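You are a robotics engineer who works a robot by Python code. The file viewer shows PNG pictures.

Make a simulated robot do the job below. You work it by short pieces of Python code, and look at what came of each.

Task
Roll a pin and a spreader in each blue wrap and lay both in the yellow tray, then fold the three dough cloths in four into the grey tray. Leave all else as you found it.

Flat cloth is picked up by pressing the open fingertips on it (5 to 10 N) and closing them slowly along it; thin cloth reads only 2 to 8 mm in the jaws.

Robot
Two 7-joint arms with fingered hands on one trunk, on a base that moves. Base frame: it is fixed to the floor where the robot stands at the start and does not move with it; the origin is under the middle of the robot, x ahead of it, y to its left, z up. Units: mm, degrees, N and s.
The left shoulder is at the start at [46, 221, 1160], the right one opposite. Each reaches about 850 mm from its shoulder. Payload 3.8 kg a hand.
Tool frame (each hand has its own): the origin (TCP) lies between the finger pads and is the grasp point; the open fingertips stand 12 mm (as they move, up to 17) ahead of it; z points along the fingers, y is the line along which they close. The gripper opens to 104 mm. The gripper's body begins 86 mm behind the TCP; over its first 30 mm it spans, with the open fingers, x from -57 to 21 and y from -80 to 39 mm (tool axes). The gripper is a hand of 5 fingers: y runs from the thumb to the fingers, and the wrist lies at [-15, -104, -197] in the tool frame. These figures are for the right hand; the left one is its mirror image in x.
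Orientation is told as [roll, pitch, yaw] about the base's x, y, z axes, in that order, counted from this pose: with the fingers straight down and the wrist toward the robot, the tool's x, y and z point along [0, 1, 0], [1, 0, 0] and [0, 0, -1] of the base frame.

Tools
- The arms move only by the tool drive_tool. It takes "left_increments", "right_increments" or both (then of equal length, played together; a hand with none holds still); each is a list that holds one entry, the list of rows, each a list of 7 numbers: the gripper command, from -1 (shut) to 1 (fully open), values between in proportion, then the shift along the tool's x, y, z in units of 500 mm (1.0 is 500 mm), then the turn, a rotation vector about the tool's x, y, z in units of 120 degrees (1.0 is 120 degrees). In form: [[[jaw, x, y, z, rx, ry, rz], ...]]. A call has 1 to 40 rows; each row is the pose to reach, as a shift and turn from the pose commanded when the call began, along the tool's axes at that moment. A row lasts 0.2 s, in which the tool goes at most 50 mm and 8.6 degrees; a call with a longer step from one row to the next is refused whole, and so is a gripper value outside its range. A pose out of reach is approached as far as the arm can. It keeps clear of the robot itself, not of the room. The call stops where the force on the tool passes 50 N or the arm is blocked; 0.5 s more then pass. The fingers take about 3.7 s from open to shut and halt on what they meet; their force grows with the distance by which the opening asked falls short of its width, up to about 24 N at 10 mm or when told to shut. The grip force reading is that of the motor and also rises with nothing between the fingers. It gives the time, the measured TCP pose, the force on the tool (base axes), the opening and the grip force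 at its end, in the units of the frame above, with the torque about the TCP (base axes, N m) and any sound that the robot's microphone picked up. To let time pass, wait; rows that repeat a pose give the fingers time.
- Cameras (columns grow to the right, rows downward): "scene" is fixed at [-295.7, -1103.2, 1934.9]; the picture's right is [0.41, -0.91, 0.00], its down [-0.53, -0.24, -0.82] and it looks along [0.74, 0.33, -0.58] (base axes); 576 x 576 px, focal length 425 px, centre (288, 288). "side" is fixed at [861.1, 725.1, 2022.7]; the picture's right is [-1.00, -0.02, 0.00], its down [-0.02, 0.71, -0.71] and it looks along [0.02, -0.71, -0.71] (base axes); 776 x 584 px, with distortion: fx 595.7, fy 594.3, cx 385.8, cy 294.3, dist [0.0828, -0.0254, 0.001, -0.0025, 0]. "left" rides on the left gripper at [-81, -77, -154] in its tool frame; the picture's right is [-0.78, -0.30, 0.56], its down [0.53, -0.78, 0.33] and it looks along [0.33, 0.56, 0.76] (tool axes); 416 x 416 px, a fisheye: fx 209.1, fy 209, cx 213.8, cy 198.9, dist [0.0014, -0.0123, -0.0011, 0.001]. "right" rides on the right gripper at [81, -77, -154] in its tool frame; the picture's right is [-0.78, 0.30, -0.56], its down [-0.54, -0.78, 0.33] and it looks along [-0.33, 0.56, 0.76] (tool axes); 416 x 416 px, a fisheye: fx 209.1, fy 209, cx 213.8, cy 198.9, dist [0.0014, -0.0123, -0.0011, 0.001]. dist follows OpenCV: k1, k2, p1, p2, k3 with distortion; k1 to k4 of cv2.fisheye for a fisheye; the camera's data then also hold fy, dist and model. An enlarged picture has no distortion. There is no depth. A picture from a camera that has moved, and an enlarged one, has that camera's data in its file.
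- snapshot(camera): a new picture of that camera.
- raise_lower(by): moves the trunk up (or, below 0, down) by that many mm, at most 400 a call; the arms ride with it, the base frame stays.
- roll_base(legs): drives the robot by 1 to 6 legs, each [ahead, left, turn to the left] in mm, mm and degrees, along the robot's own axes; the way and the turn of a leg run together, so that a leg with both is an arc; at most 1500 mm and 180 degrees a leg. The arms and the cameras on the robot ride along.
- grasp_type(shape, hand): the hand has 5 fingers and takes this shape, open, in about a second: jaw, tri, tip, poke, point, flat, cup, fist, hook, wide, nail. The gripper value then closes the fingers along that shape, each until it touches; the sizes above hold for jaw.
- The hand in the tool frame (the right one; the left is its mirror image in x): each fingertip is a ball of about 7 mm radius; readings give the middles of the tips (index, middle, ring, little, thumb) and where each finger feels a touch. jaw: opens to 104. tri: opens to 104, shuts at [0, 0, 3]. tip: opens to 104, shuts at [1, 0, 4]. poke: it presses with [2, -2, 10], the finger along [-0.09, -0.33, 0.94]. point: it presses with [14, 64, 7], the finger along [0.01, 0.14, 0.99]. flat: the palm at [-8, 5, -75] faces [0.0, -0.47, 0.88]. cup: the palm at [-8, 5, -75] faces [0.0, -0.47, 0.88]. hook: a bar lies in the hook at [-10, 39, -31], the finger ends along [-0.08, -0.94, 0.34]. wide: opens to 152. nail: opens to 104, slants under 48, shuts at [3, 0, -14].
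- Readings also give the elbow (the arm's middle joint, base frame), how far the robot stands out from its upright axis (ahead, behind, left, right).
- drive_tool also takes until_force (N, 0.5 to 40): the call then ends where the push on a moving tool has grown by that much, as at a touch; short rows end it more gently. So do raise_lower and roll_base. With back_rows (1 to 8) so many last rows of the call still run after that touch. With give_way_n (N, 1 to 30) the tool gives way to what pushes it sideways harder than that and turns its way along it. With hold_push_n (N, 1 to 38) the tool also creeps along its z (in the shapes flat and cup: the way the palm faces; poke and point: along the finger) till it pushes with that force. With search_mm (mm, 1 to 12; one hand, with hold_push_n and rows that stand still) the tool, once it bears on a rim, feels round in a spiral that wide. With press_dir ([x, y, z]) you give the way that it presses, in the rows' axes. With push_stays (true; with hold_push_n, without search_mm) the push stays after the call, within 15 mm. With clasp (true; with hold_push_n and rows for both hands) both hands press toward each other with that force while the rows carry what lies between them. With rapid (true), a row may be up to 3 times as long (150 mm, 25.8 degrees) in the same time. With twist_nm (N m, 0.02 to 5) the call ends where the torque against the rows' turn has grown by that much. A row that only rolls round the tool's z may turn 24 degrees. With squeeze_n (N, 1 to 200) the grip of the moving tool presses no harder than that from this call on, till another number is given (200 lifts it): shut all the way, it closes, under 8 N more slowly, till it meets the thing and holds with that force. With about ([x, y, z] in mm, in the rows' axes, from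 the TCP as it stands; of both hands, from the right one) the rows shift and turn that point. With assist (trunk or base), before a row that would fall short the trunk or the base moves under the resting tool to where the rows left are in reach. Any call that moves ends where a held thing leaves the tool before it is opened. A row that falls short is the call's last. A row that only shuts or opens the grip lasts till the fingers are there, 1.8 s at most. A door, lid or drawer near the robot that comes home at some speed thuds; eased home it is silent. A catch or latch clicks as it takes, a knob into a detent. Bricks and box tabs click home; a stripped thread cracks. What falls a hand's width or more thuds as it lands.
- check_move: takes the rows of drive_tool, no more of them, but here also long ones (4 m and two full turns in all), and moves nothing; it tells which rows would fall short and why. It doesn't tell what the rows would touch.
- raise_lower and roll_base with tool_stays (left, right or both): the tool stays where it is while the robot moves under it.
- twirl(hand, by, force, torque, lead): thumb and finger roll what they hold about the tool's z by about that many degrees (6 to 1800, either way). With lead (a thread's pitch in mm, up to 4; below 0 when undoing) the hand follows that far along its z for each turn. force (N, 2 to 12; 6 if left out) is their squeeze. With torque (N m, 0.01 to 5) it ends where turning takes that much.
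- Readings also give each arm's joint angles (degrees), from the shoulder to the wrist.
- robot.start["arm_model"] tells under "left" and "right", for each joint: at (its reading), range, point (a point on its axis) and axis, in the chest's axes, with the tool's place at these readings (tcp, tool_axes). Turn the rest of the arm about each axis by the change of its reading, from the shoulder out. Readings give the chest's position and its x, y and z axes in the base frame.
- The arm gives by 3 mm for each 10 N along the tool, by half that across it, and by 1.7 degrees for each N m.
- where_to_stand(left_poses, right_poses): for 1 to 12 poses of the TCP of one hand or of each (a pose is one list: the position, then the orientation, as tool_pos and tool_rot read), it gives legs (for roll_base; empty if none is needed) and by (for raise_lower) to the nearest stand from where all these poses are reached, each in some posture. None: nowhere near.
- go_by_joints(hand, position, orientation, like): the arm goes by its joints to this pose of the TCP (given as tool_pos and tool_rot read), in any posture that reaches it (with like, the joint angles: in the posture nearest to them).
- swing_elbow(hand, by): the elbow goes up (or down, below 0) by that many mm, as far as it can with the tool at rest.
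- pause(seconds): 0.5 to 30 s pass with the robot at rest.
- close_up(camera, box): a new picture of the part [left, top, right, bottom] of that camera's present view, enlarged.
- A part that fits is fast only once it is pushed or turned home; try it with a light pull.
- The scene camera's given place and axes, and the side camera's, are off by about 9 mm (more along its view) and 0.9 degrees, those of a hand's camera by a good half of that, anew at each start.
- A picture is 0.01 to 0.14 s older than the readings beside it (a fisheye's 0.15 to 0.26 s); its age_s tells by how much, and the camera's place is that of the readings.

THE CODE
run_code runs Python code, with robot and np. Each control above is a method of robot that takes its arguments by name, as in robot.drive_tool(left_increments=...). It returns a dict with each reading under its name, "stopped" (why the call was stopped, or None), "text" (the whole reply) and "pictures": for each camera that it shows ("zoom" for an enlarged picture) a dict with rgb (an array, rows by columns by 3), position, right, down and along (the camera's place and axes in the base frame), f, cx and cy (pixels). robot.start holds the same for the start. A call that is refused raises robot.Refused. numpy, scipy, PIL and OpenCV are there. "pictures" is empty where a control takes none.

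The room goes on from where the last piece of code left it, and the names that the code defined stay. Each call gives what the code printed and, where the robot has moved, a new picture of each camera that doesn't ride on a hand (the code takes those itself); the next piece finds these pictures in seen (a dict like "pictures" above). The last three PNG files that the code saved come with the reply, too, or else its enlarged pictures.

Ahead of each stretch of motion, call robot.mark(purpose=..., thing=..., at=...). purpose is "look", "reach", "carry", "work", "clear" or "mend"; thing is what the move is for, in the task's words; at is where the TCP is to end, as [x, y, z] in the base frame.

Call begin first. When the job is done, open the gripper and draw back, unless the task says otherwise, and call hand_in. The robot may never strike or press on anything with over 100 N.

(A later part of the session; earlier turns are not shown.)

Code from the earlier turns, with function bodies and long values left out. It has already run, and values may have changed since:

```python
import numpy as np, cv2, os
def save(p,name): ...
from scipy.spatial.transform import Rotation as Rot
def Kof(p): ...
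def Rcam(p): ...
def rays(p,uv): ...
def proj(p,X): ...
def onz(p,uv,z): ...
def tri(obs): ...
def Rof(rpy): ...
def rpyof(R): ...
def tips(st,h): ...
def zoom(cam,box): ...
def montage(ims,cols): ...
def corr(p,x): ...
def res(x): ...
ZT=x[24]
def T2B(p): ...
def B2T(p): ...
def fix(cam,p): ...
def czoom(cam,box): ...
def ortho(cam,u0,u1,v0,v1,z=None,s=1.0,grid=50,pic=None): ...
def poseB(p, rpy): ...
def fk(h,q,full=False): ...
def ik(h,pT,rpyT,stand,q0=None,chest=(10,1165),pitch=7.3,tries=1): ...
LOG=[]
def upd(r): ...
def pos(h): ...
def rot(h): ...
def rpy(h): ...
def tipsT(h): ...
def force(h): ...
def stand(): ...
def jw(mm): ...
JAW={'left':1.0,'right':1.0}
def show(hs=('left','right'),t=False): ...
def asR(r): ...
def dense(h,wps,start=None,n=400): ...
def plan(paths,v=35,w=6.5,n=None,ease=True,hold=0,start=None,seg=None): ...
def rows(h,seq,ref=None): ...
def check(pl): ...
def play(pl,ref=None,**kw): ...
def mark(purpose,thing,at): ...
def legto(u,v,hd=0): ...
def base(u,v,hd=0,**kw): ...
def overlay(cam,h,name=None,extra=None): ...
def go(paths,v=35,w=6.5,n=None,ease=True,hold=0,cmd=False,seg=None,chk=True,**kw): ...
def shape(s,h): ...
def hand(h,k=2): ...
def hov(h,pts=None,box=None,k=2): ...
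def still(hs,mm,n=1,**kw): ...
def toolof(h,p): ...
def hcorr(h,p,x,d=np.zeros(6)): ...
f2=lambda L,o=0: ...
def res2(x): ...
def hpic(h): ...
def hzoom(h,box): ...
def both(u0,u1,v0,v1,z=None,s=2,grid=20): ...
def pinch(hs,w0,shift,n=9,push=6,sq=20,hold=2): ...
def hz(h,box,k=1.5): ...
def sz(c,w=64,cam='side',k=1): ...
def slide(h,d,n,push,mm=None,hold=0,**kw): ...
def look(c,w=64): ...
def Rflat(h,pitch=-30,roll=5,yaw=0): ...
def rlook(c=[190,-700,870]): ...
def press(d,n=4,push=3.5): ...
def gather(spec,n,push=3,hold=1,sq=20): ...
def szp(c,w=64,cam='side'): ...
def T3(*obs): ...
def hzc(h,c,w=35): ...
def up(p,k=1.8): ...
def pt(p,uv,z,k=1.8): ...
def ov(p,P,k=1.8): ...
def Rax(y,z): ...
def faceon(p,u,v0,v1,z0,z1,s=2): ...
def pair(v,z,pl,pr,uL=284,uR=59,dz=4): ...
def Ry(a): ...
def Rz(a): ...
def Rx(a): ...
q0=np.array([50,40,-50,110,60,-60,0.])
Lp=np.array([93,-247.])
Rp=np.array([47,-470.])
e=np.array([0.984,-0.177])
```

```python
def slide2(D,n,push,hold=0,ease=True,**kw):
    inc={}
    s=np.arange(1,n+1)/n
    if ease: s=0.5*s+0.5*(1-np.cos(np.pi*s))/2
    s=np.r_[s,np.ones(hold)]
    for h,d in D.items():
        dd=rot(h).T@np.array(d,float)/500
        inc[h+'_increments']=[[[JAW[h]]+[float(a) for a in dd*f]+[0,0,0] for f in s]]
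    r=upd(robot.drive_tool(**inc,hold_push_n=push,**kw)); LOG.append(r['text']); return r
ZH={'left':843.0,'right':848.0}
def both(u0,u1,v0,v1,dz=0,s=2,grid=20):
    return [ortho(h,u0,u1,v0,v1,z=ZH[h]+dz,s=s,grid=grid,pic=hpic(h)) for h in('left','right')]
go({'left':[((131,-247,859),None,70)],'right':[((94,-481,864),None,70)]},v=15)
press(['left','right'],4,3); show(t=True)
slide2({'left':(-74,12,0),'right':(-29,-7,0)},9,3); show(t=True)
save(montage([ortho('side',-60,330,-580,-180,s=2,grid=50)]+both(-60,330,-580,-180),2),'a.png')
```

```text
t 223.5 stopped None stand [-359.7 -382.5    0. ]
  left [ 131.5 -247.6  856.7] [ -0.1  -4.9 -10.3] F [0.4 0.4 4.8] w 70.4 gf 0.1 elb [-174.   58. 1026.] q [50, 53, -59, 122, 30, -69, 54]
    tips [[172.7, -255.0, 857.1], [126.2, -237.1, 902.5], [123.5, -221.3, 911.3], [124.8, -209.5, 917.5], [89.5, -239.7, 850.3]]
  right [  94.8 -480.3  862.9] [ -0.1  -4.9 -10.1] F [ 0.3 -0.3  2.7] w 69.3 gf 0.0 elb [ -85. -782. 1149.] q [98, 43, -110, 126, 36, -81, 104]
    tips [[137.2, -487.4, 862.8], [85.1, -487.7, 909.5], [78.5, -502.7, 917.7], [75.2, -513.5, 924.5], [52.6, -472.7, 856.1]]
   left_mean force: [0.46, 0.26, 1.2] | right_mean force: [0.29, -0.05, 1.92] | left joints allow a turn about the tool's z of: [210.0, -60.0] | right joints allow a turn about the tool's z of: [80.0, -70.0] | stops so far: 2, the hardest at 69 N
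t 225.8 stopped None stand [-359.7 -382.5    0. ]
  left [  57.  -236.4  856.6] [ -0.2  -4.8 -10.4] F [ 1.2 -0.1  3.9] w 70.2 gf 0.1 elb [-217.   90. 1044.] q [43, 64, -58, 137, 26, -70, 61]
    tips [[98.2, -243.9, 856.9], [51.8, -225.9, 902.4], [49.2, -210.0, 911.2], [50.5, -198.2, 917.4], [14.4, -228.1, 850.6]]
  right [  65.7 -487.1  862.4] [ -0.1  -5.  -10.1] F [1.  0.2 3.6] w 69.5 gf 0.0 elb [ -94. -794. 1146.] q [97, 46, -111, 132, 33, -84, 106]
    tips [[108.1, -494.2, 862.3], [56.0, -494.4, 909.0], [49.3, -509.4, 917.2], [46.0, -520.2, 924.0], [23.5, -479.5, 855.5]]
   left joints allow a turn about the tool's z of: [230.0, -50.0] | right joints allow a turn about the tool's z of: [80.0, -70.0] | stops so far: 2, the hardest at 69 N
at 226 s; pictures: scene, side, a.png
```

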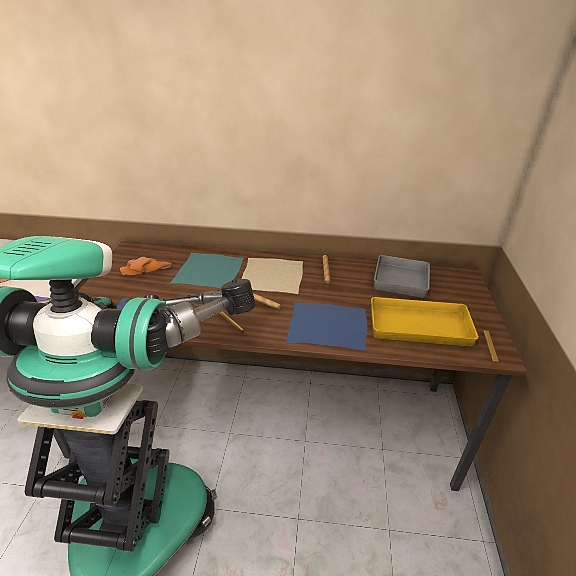

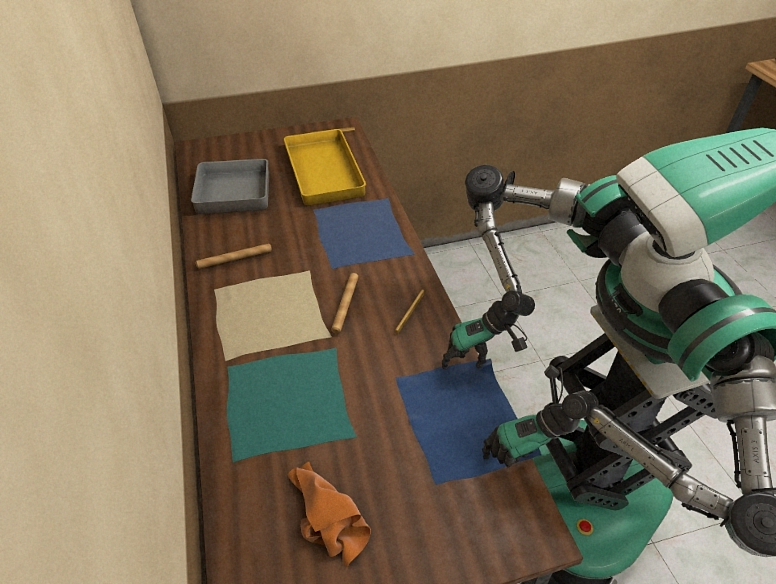

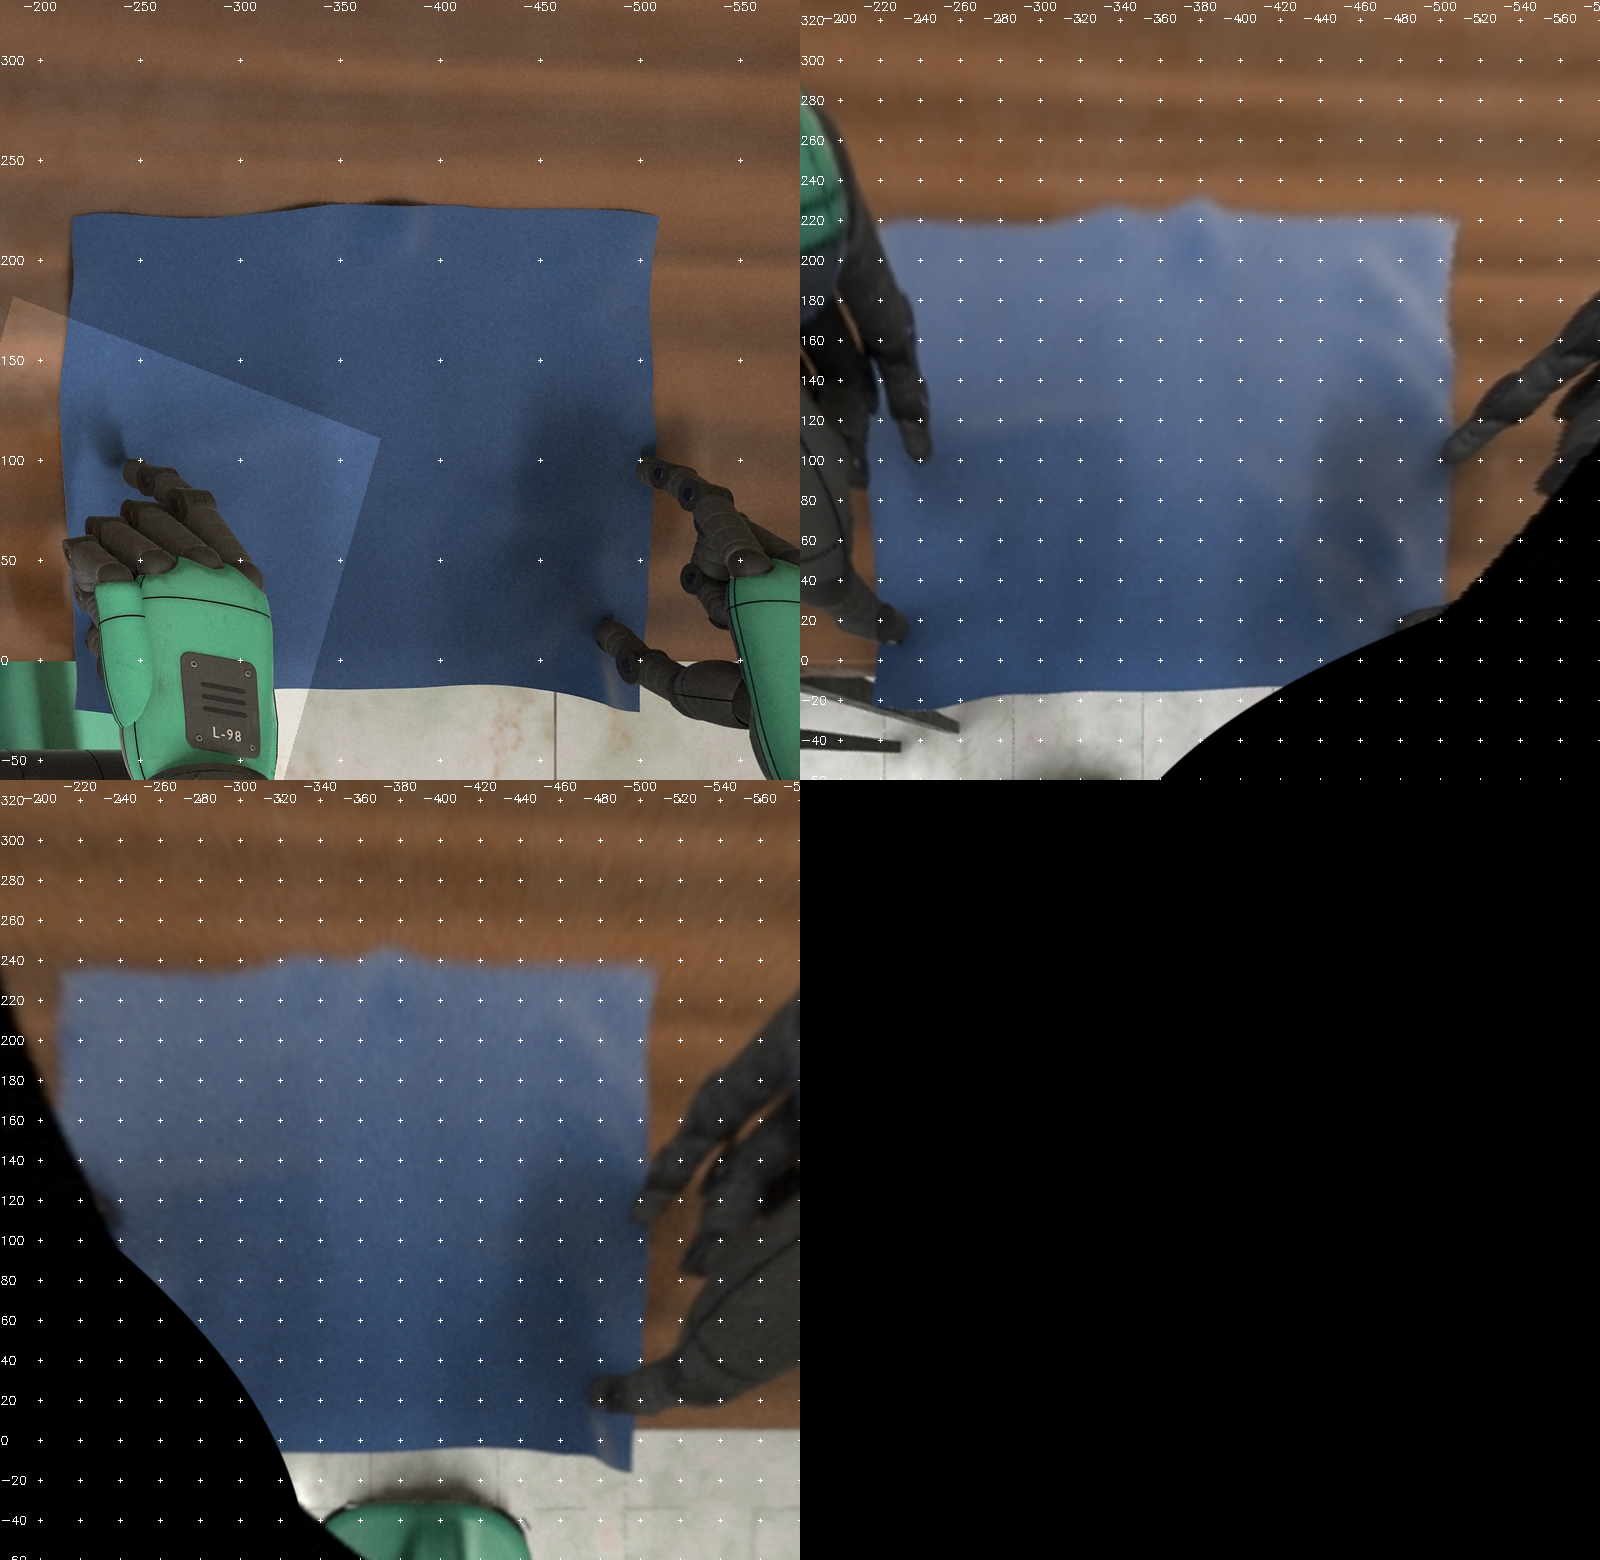

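```python
mark('reach','spreader',(128,-708,865))
go({'left':[((60,-232,885),None,70),((150,-190,925),(0,-6,-55),66)],'right':[((68,-492,890),None,70),((95,-600,930),(0,0,-22),90)]},v=35)
shape('jaw','right')
go({'left':[((205,-185,915),(0,-4,-88),66)],'right':[((127,-708,905),(0,0,-42),44)]},v=30,n=10); show(t=True)
pS=szp([122,-708,850],64)
save(montage([ortho('right',20,240,-830,-600,z=ZH['right']+20,s=3,grid=20,pic=hpic('right')),overlay('side','right')],2),'a.png')
```

```text
t 231.7 stopped None stand [-359.7 -382.5    0. ]
  left [ 204.9 -184.8  915.3] [  0.   -4.2 -87.9] F [ 0.2 -0.2  0.1] w 68.0 gf 0.1 elb [-102.   14. 1067.] q [70, 41, -52, 69, 102, -83, -68]
    tips [[206.0, -225.0, 914.4], [214.1, -177.0, 961.6], [228.4, -171.7, 970.1], [240.6, -170.8, 976.3], [202.8, -143.3, 908.6]]
  right [ 125.5 -708.3  904.7] [  0.    0.2 -42.2] F [0.1 0.2 0.3] w 44.7 gf 0.0 elb [-199. -871. 1162.] q [102, 72, -105, 120, 49, -82, 96]
    tips [[149.8, -723.0, 901.0], [141.4, -737.3, 901.0], [128.7, -748.5, 904.6], [120.8, -760.6, 916.9], [104.0, -688.9, 901.8]]
   left joints allow a turn about the tool's z of: [60.0, -240.0] | right joints allow a turn about the tool's z of: [90.0, -240.0] | stops so far: 2, the hardest at 69 N
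at 232 s; pictures: scene, side, a.png
```

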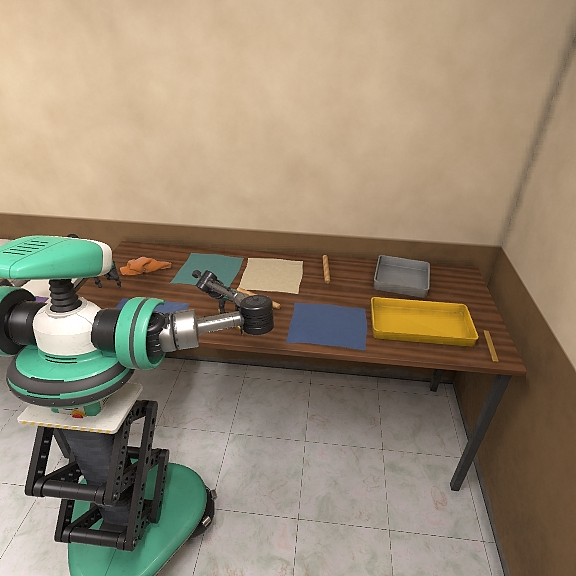

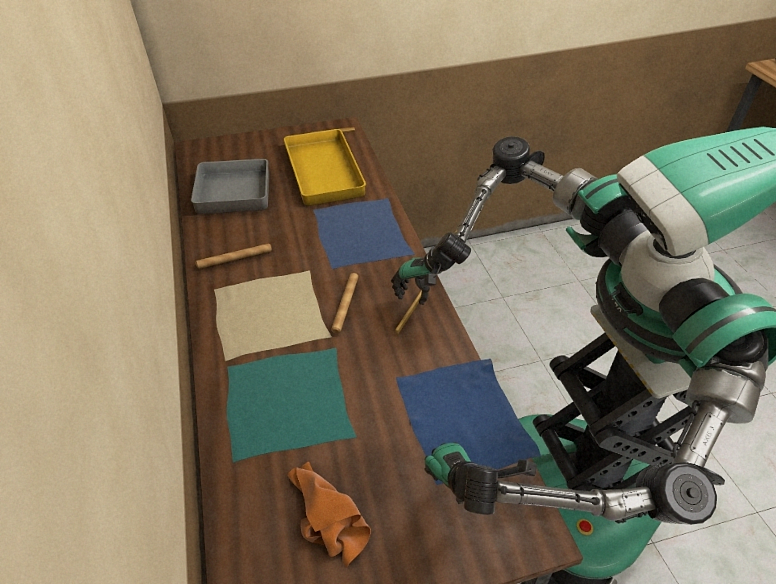

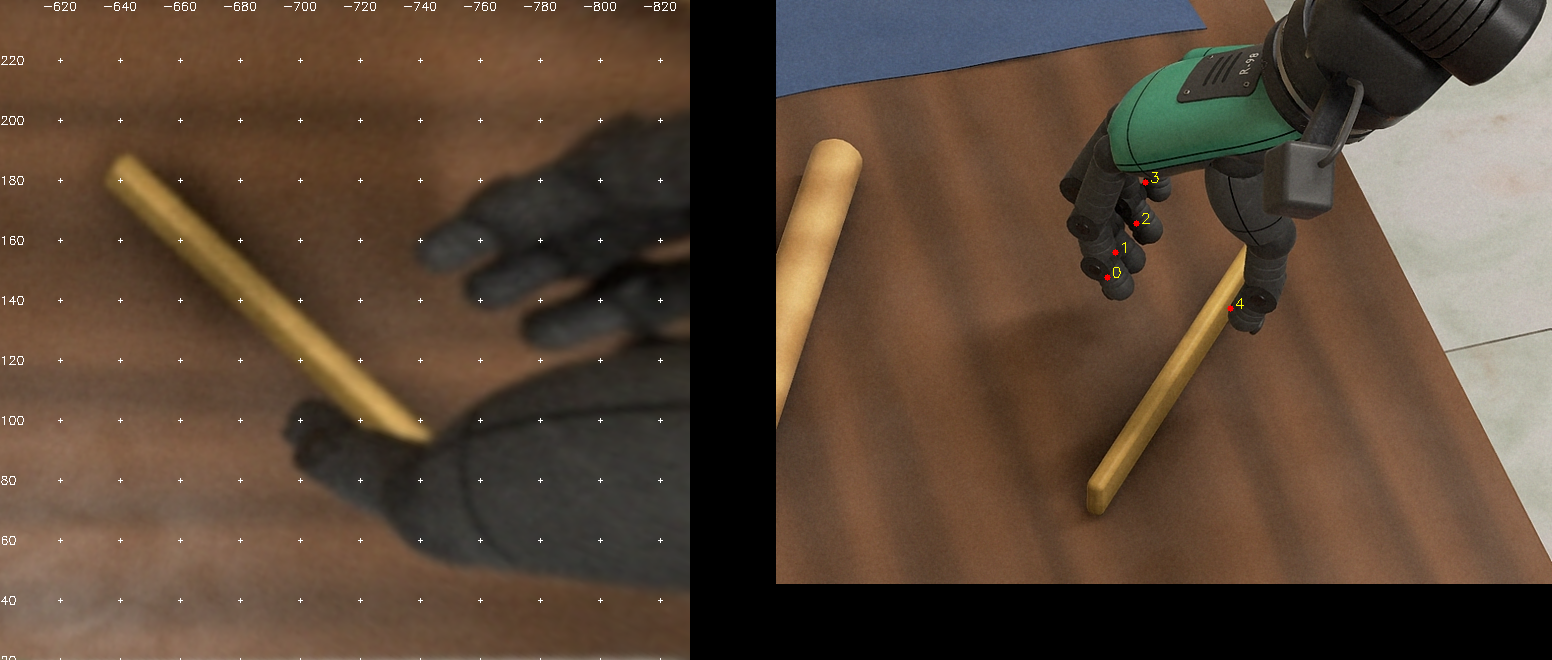

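```python
go({'right':[((128,-705,864),(0,0,-42),24)]},v=12)
still('right',0,7,squeeze_n=7); show(['right'])
mark('carry','spreader',(146,-361,866))
go({'right':[((128,-700,890),None,0),((138,-530,915),(0,0,-20),0),((146,-361,885),(0,0,0),0)]},v=35); show(['right'])
save(montage([ortho('side',-60,330,-580,-180,s=2,grid=50),ortho('right',-60,330,-580,-180,z=ZH['right'],s=2,grid=20,pic=hpic('right')),ortho('right',60,220,-460,-240,z=892,s=3,grid=20,pic=hpic('right'))],2),'a.png')
```

```text
t 236.0 stopped None stand [-359.7 -382.5    0. ]
  right [ 128.7 -704.7  864.8] [  0.1   0.1 -42.1] F [0.  0.  0.1] w 5.3 gf 6.9 elb [-187. -866. 1151.] q [97, 69, -107, 117, 44, -79, 100]
   left_mean force: [0.2, -0.16, 0.03] | right_mean force: [0.05, 0.02, 0.27] | right_touch: [[6.0, 3.6, 4.4], [-9.8, 2.6, 3.2], [-26.8, -0.4, -0.1], -, [0.3, -4.6, 4.0]] | right joints allow a turn about the tool's z of: [90.0, -240.0] | stops so far: 2, the hardest at 69 N
t 239.0 stopped None stand [-359.7 -382.5    0. ]
  right [ 146.1 -361.   882.8] [-0.1  0.2 -0.3] F [0.3 0.1 0. ] w 4.2 gf 6.9 elb [ -36. -687. 1155.] q [98, 22, -103, 103, 50, -75, 91]
   right_touch: [[6.0, 3.5, 4.7], [-9.5, 2.0, 3.0], [-26.3, -1.3, -0.6], -, [0.2, -5.3, 3.4]] | right joints allow a turn about the tool's z of: [130.0, -170.0] | stops so far: 2, the hardest at 69 N
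at 239 s; pictures: scene, side, a.png
```

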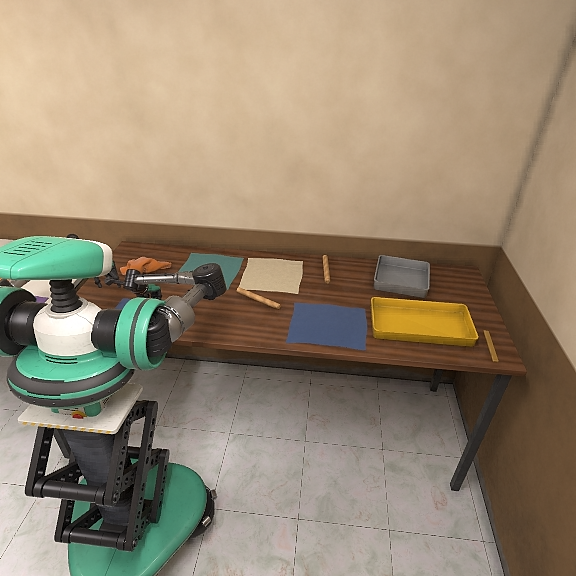

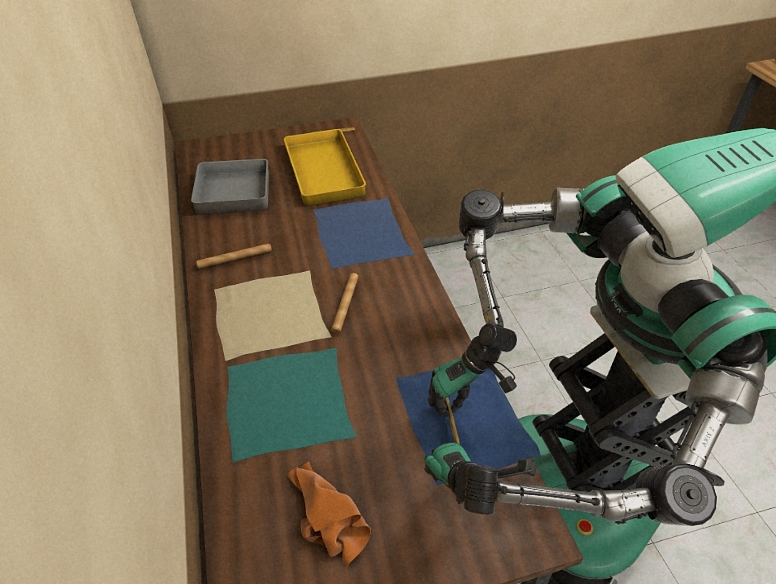

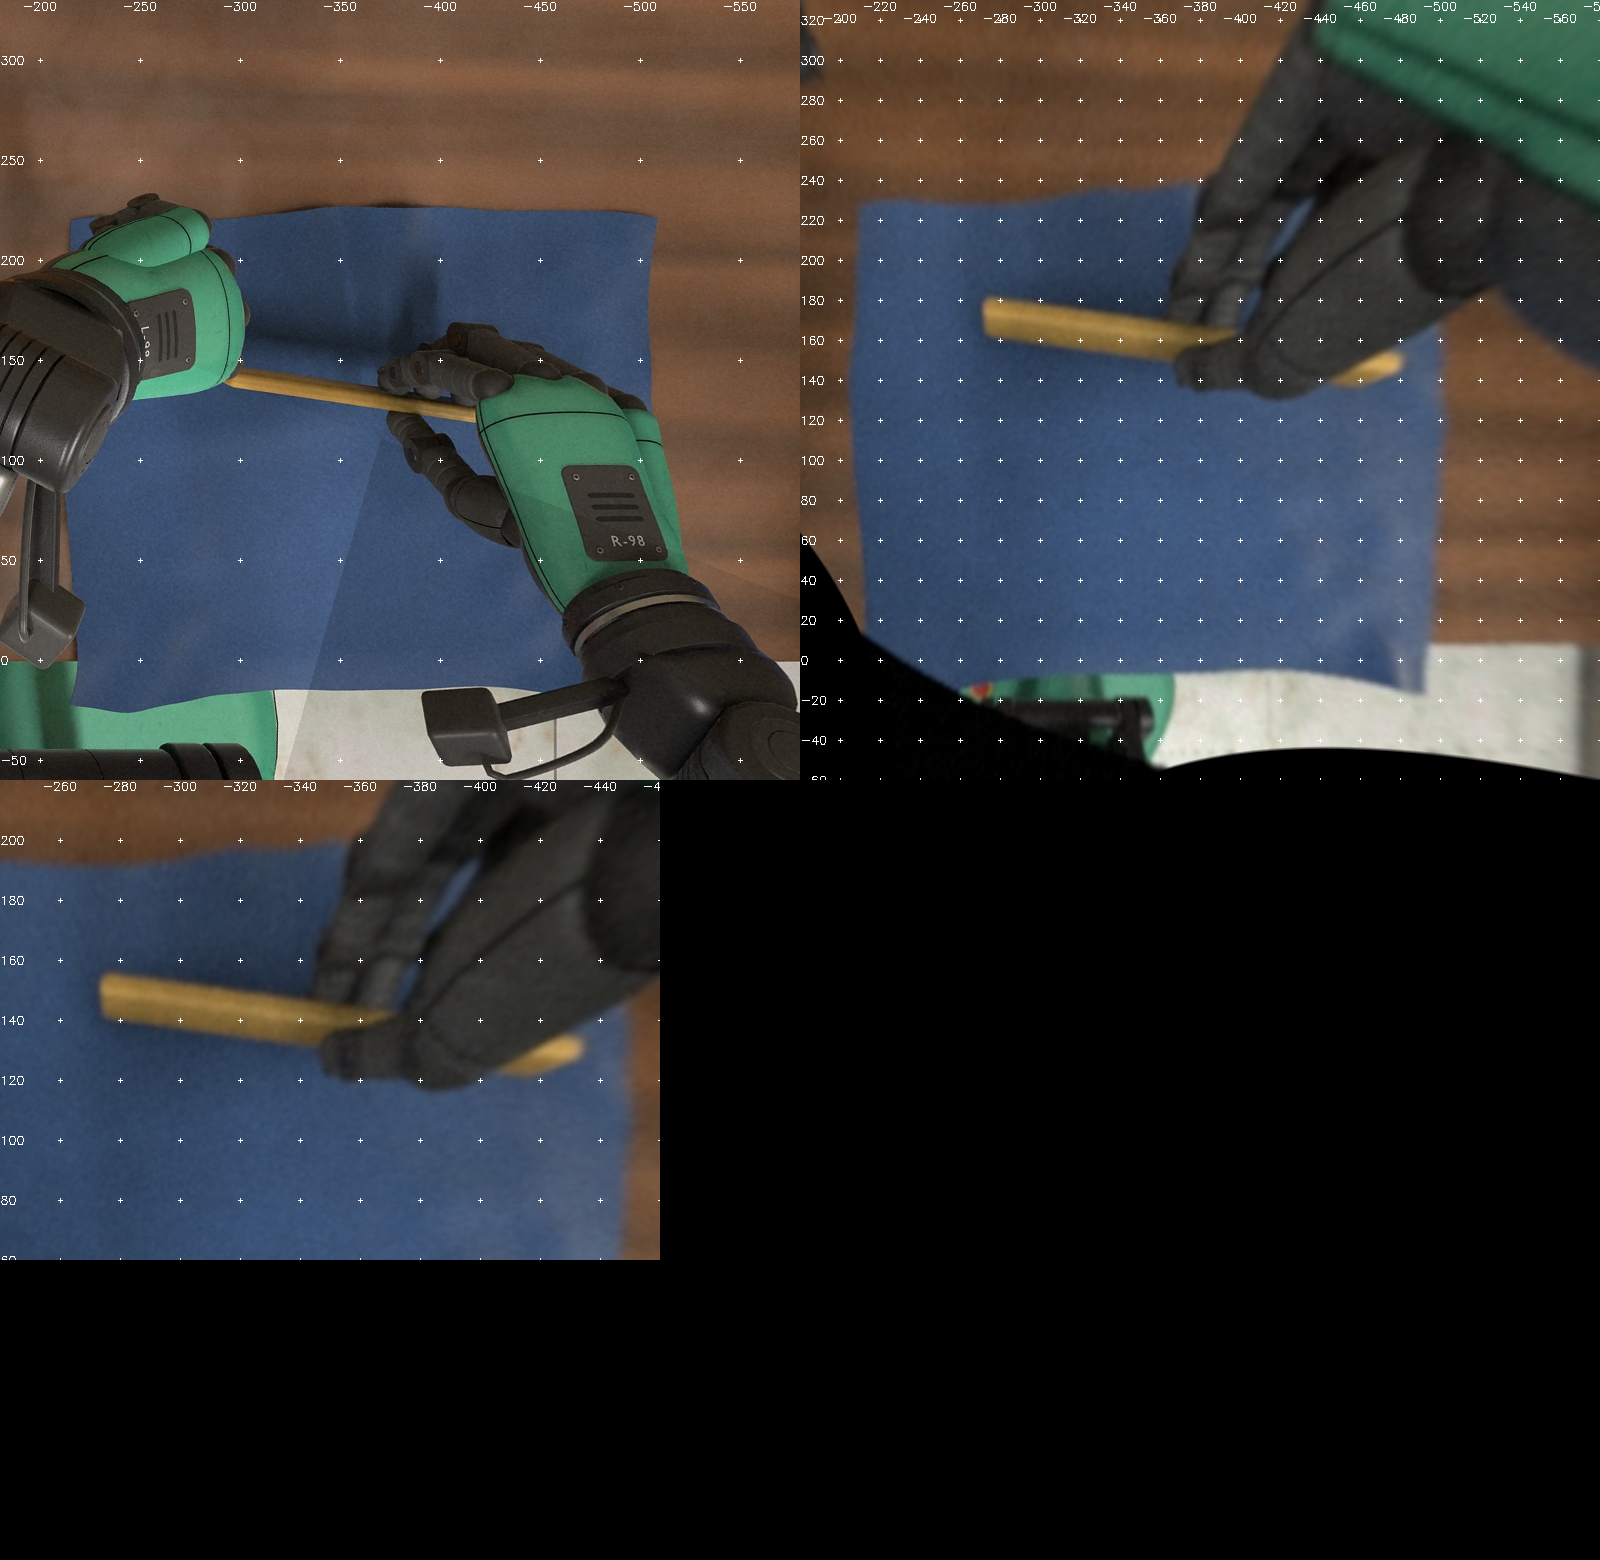

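```python
go({'right':[((146,-357,866.5),(0,0,7.5),0)]},v=8); show(['right'])
mark('clear','spreader',(120,-365,900))
go({'right':[((146,-357,869),None,26)]},n=5,ease=False)
go({'right':[((134,-357,871),None,26),((124,-358,873),None,28),((124,-375,900),None,36)]},v=9); show(['right'])
save(montage([ortho('side',-60,330,-580,-180,s=2,grid=50),ortho('right',-60,330,-580,-180,z=ZH['right']+6,s=2,grid=20,pic=hpic('right'))],2),'a.png')
```

```text
t 240.4 stopped None stand [-359.7 -382.5    0. ]
  right [ 146.7 -357.4  866.7] [-0.2  0.   7.6] F [ 0.2  0.3 -0.1] w 4.2 gf 7.0 elb [ -38. -693. 1148.] q [97, 24, -105, 103, 48, -68, 85]
   right_touch: [[5.5, 4.1, 3.7], [-9.4, 1.8, 3.2], [-27.7, -1.2, 0.1], -, [0.3, -5.6, 2.9]] | right joints allow a turn about the tool's z of: [130.0, -160.0] | stops so far: 2, the hardest at 69 N
t 245.0 stopped None stand [-359.7 -382.5    0. ]
  right [ 124.1 -375.2  901. ] [-0.2 -0.1  7.6] F [0.  0.  0.1] w 32.6 gf 0.2 elb [ -48. -718. 1166.] q [100, 29, -103, 112, 50, -72, 85]
   right joints allow a turn about the tool's z of: [120.0, -210.0] | stops so far: 2, the hardest at 69 N
at 245 s; pictures: scene, side, a.png
```

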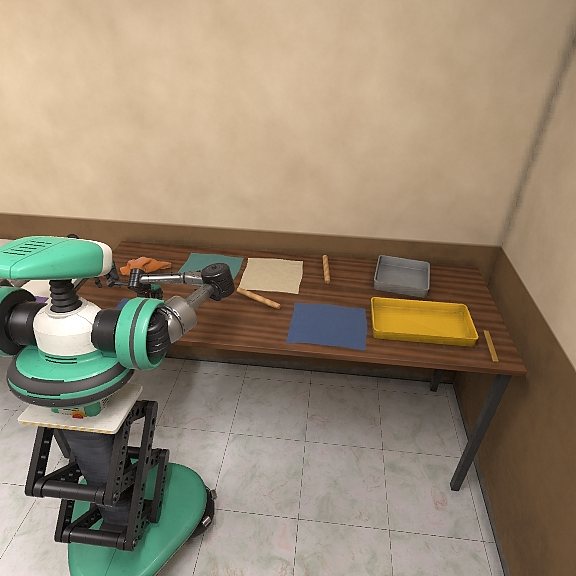

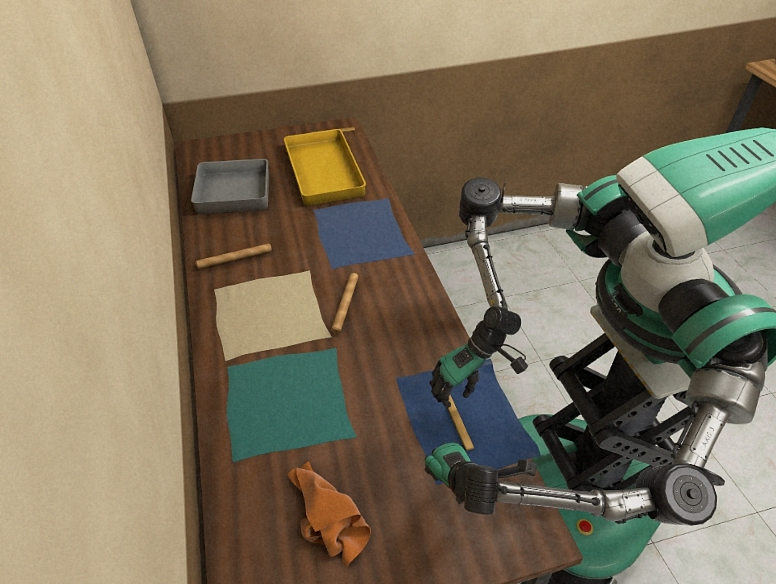

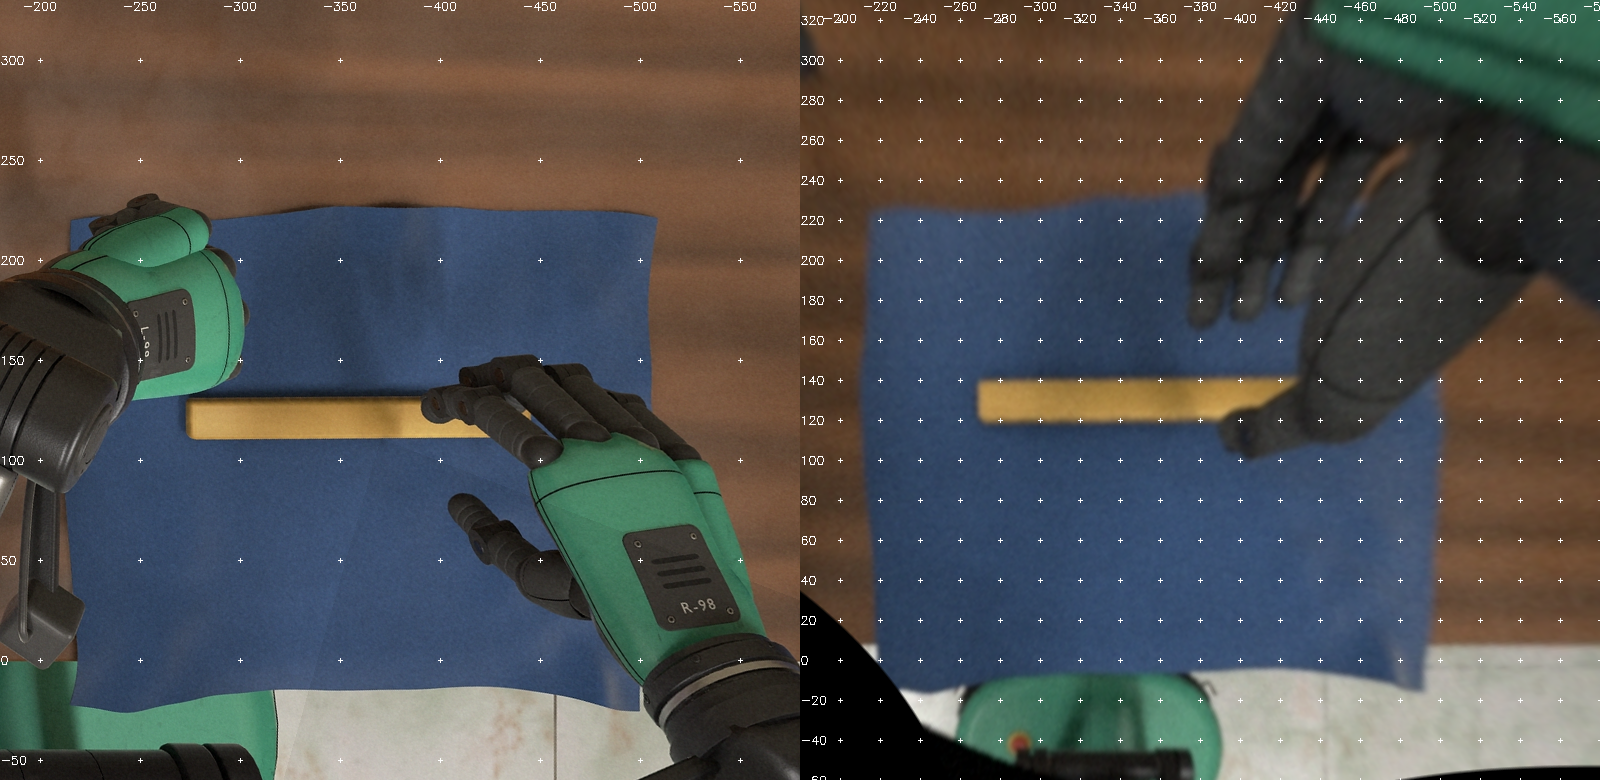

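```python
mark('reach','pin',(289,-788,860))
go({'right':[((200,-570,930),(0,0,-10),50),((289,-788,905),(0,0,-26.5),50)]},v=38); show(['right'])
save(montage([ortho('right',180,400,-930,-650,z=ZH['right']+12.5,s=3,grid=20,pic=hpic('right')),overlay('side','right')],2),'a.png')
```

```text
t 248.4 stopped None stand [-359.7 -382.5    0. ]
  right [ 289.1 -788.2  904.7] [ -0.1   0.  -26.2] F [ 0.2 -0.1  0.1] w 47.7 gf 0.0 elb [-128. -827. 1159.] q [99, 55, -102, 74, 63, -56, 56]
   right joints allow a turn about the tool's z of: [70.0, -70.0] | stops so far: 2, the hardest at 69 N
at 248 s; pictures: scene, side, a.png
```

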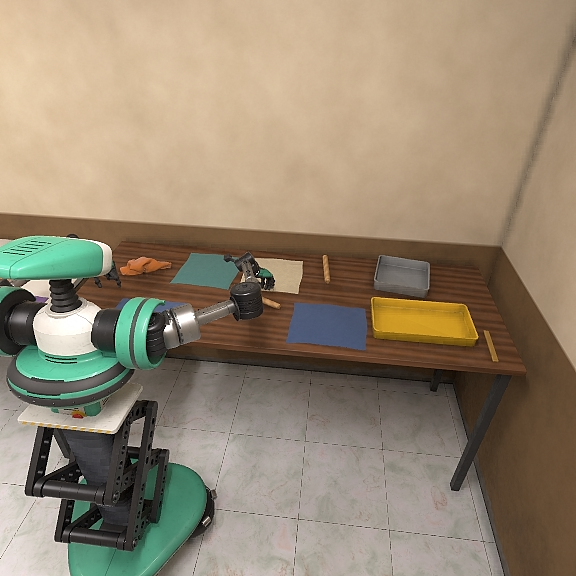

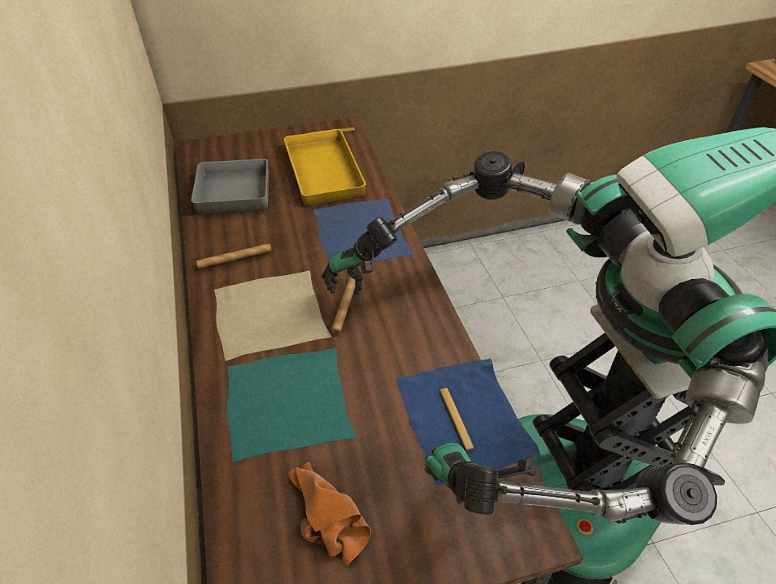

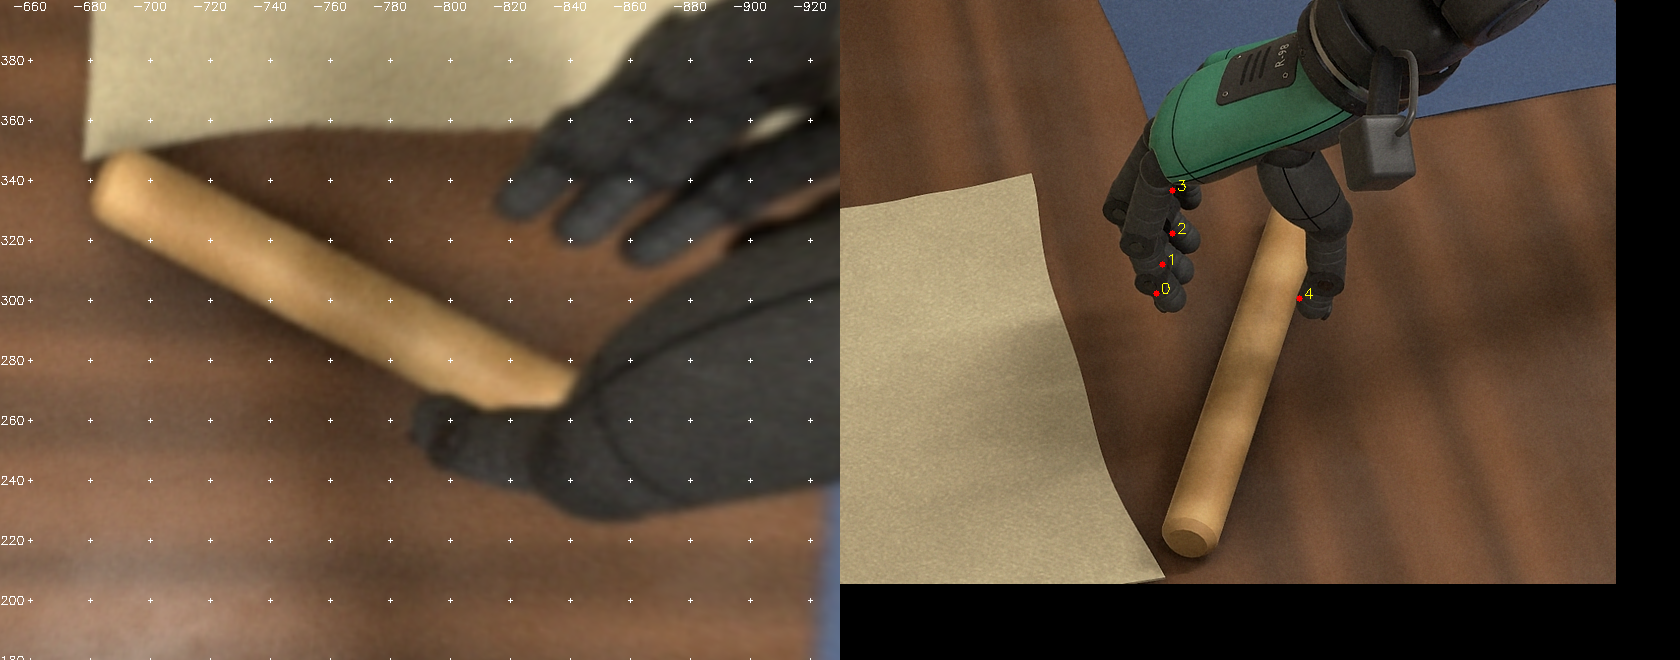

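```python
go({'right':[((291,-783,868),None,42)]},v=18)
go({'right':[((291,-783,858),None,42)]},n=3,ease=False,until_force=2); show(['right'])
if force('right')[2]>1.5: go({'right':[(pos('right')+[0,0,1.2],None,42)]},n=1,ease=False,chk=False)
still('right',0,7,squeeze_n=10); show(['right'])
mark('carry','pin',(172,-355,862))
go({'right':[((289,-780,885),None,0),((230,-570,920),(0,0,-12),0),((173,-355,885),(0,0,3),0)]},v=35); show(['right'])
save(montage([ortho('side',-60,330,-580,-180,z=ZT+35,s=2,grid=50),ortho('right',-60,330,-580,-180,z=pos('right')[2]+1,s=2,grid=20,pic=hpic('right'))],2),'a.png')
```

```text
t 251.1 stopped stopped in row 3 (right hand): the force on the tool changed by as much as was asked; the commanded pose now lies on the row's line, as far along as the tool got stand [-359.7 -382.5    0. ]
  right [ 291.6 -782.1  862.3] [ -0.1  -0.1 -26.3] F [0.2 0.2 0.3] w 42.0 gf 0.1 elb [-120. -819. 1146.] q [95, 53, -104, 71, 61, -51, 60]
   right joints allow a turn about the tool's z of: [70.0, -70.0] | stops so far: 2, the hardest at 69 N | stopped in row 3 (right hand): the force on the tool changed by as much as was asked; the commanded pose now lies on the row's line, as far along as the tool got
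t 253.9 stopped None stand [-359.7 -382.5    0. ]
  right [ 291.1 -782.5  862.3] [ -0.1  -0.1 -26.3] F [ 0.2 -0.6  0.9] w 16.3 gf 10.2 elb [-120. -819. 1146.] q [95, 53, -104, 72, 61, -51, 60]
   left_mean force: [0.19, -0.31, -0.19] | right_mean force: [0.36, -0.19, 0.91] | right_touch: [[7.6, 11.0, 5.9], [-10.9, 9.3, 2.6], [-26.8, 9.3, 0.0], -, [-0.2, -13.5, 2.4]] | right joints allow a turn about the tool's z of: [70.0, -70.0] | stops so far: 2, the hardest at 69 N
t 257.7 stopped None stand [-359.7 -382.5    0. ]
  right [ 173.8 -354.1  885.9] [0.1 0.2 2.5] F [ 0.3  0.  -0.7] w 16.3 gf 10.7 elb [ -34. -678. 1154.] q [98, 20, -102, 97, 51, -70, 84]
   right_touch: [[6.9, 10.2, 3.9], [-10.3, 8.7, 2.8], [-27.2, 8.6, 0.0], -, [0.3, -14.4, 2.3]] | right joints allow a turn about the tool's z of: [100.0, -140.0] | stops so far: 2, the hardest at 69 N
at 258 s; pictures: scene, side, a.png
```

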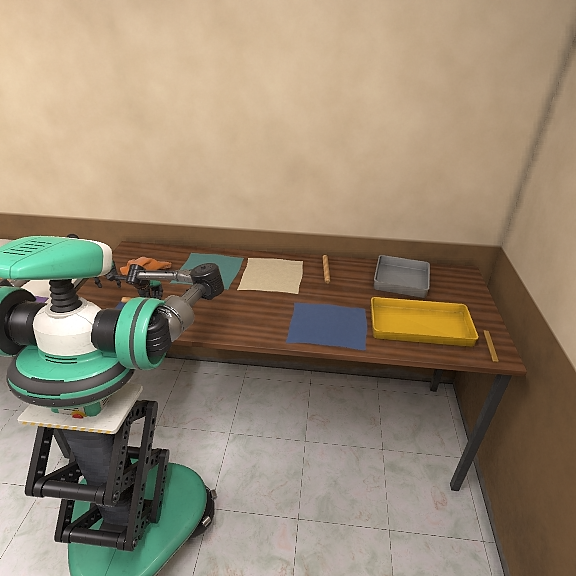

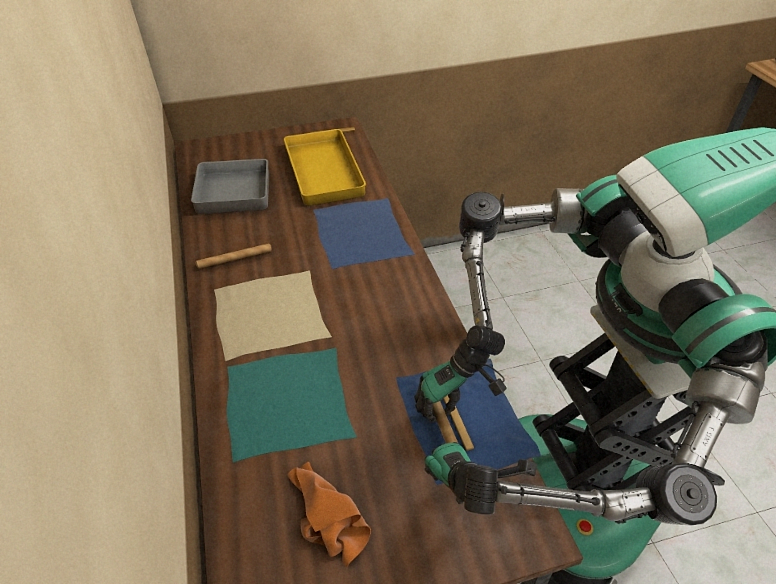

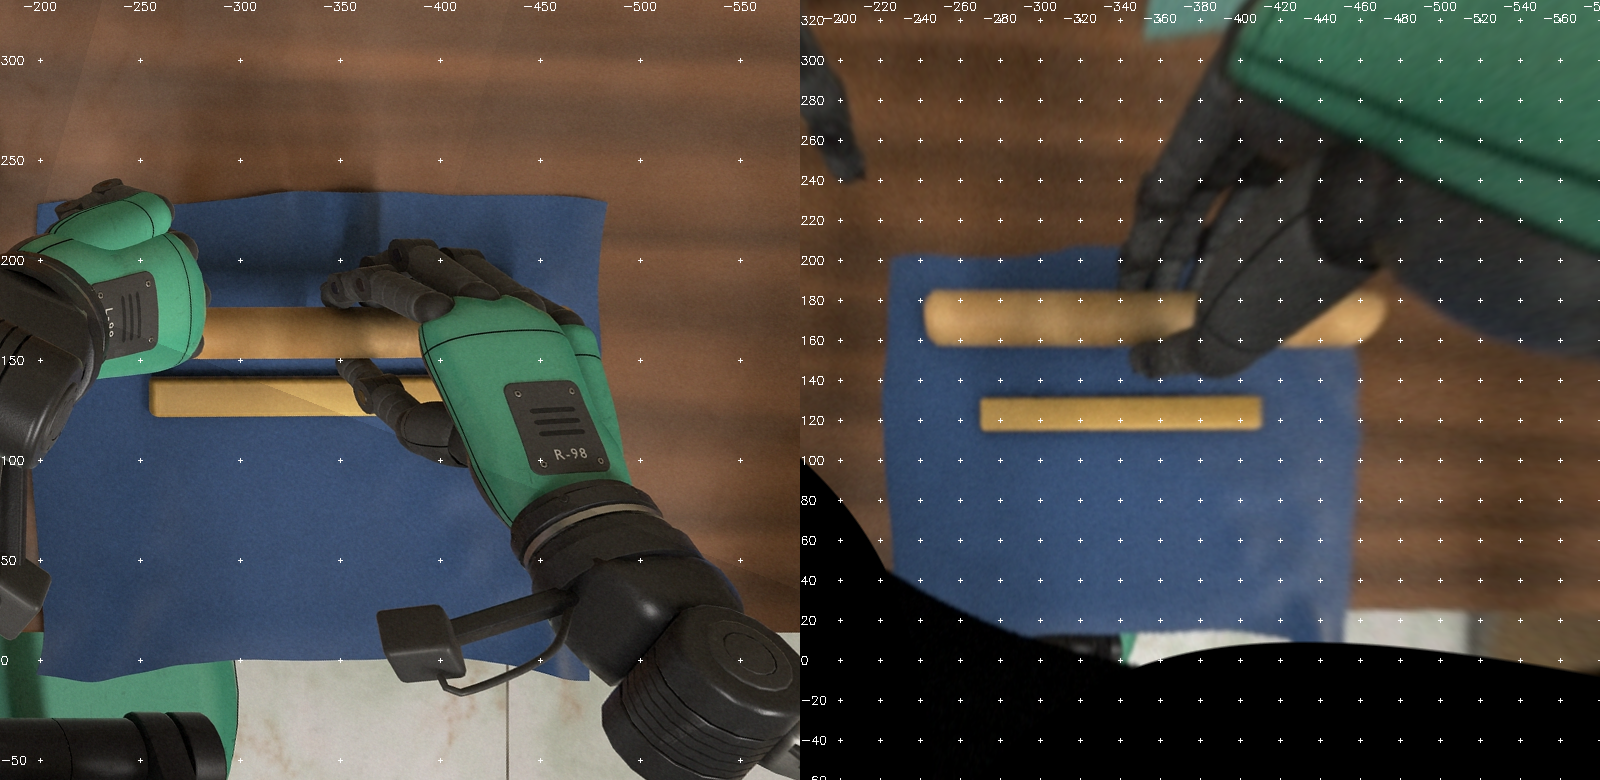

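```python
go({'right':[((156.5,-351,868),(0,14,2.5),0)]},v=8); show(['right'],t=True)
mark('clear','pin',(156,-351,900))
go({'right':[((156,-351,869),None,32)]},n=6,ease=False,hold=1)
go({'right':[((160,-352,895),None,36),((185,-410,925),(0,5,30),50)]},v=22); show(['right'])
save(montage([ortho('side',-60,330,-580,-180,z=ZT+12,s=2,grid=50),ortho('left',-60,330,-580,-180,z=ZH['left']+12,s=2,grid=20,pic=hpic('left'))],2),'a.png')
```

```text
t 259.2 stopped None stand [-359.7 -382.5    0. ]
  right [ 157.2 -351.7  867.7] [ 0.1 13.8  2.8] F [ 0.1 -0.  -0.6] w 16.3 gf 9.6 elb [ -32. -665. 1142.] q [95, 18, -99, 88, 65, -72, 74]
    tips [[170.9, -343.9, 860.4], [170.2, -361.9, 860.6], [171.4, -378.8, 863.9], [172.8, -393.7, 876.5], [136.8, -352.0, 869.4]]
   right_touch: [[6.9, 10.6, 3.8], [-11.0, 8.8, 3.3], [-26.5, 8.9, 0.3], -, [-0.5, -14.2, 1.7]] | right joints allow a turn about the tool's z of: [80.0, -110.0] | stops so far: 2, the hardest at 69 N
t 263.7 stopped None stand [-359.7 -382.5    0. ]
  right [ 185.2 -410.   925. ] [-0.1  5.1 29.9] F [0.3 0.  0. ] w 48.4 gf 0.0 elb [ -59. -743. 1159.] q [98, 34, -95, 97, 70, -59, 39]
   right joints allow a turn about the tool's z of: [140.0, -100.0] | stops so far: 2, the hardest at 69 N
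at 264 s; pictures: scene, side, a.png
```

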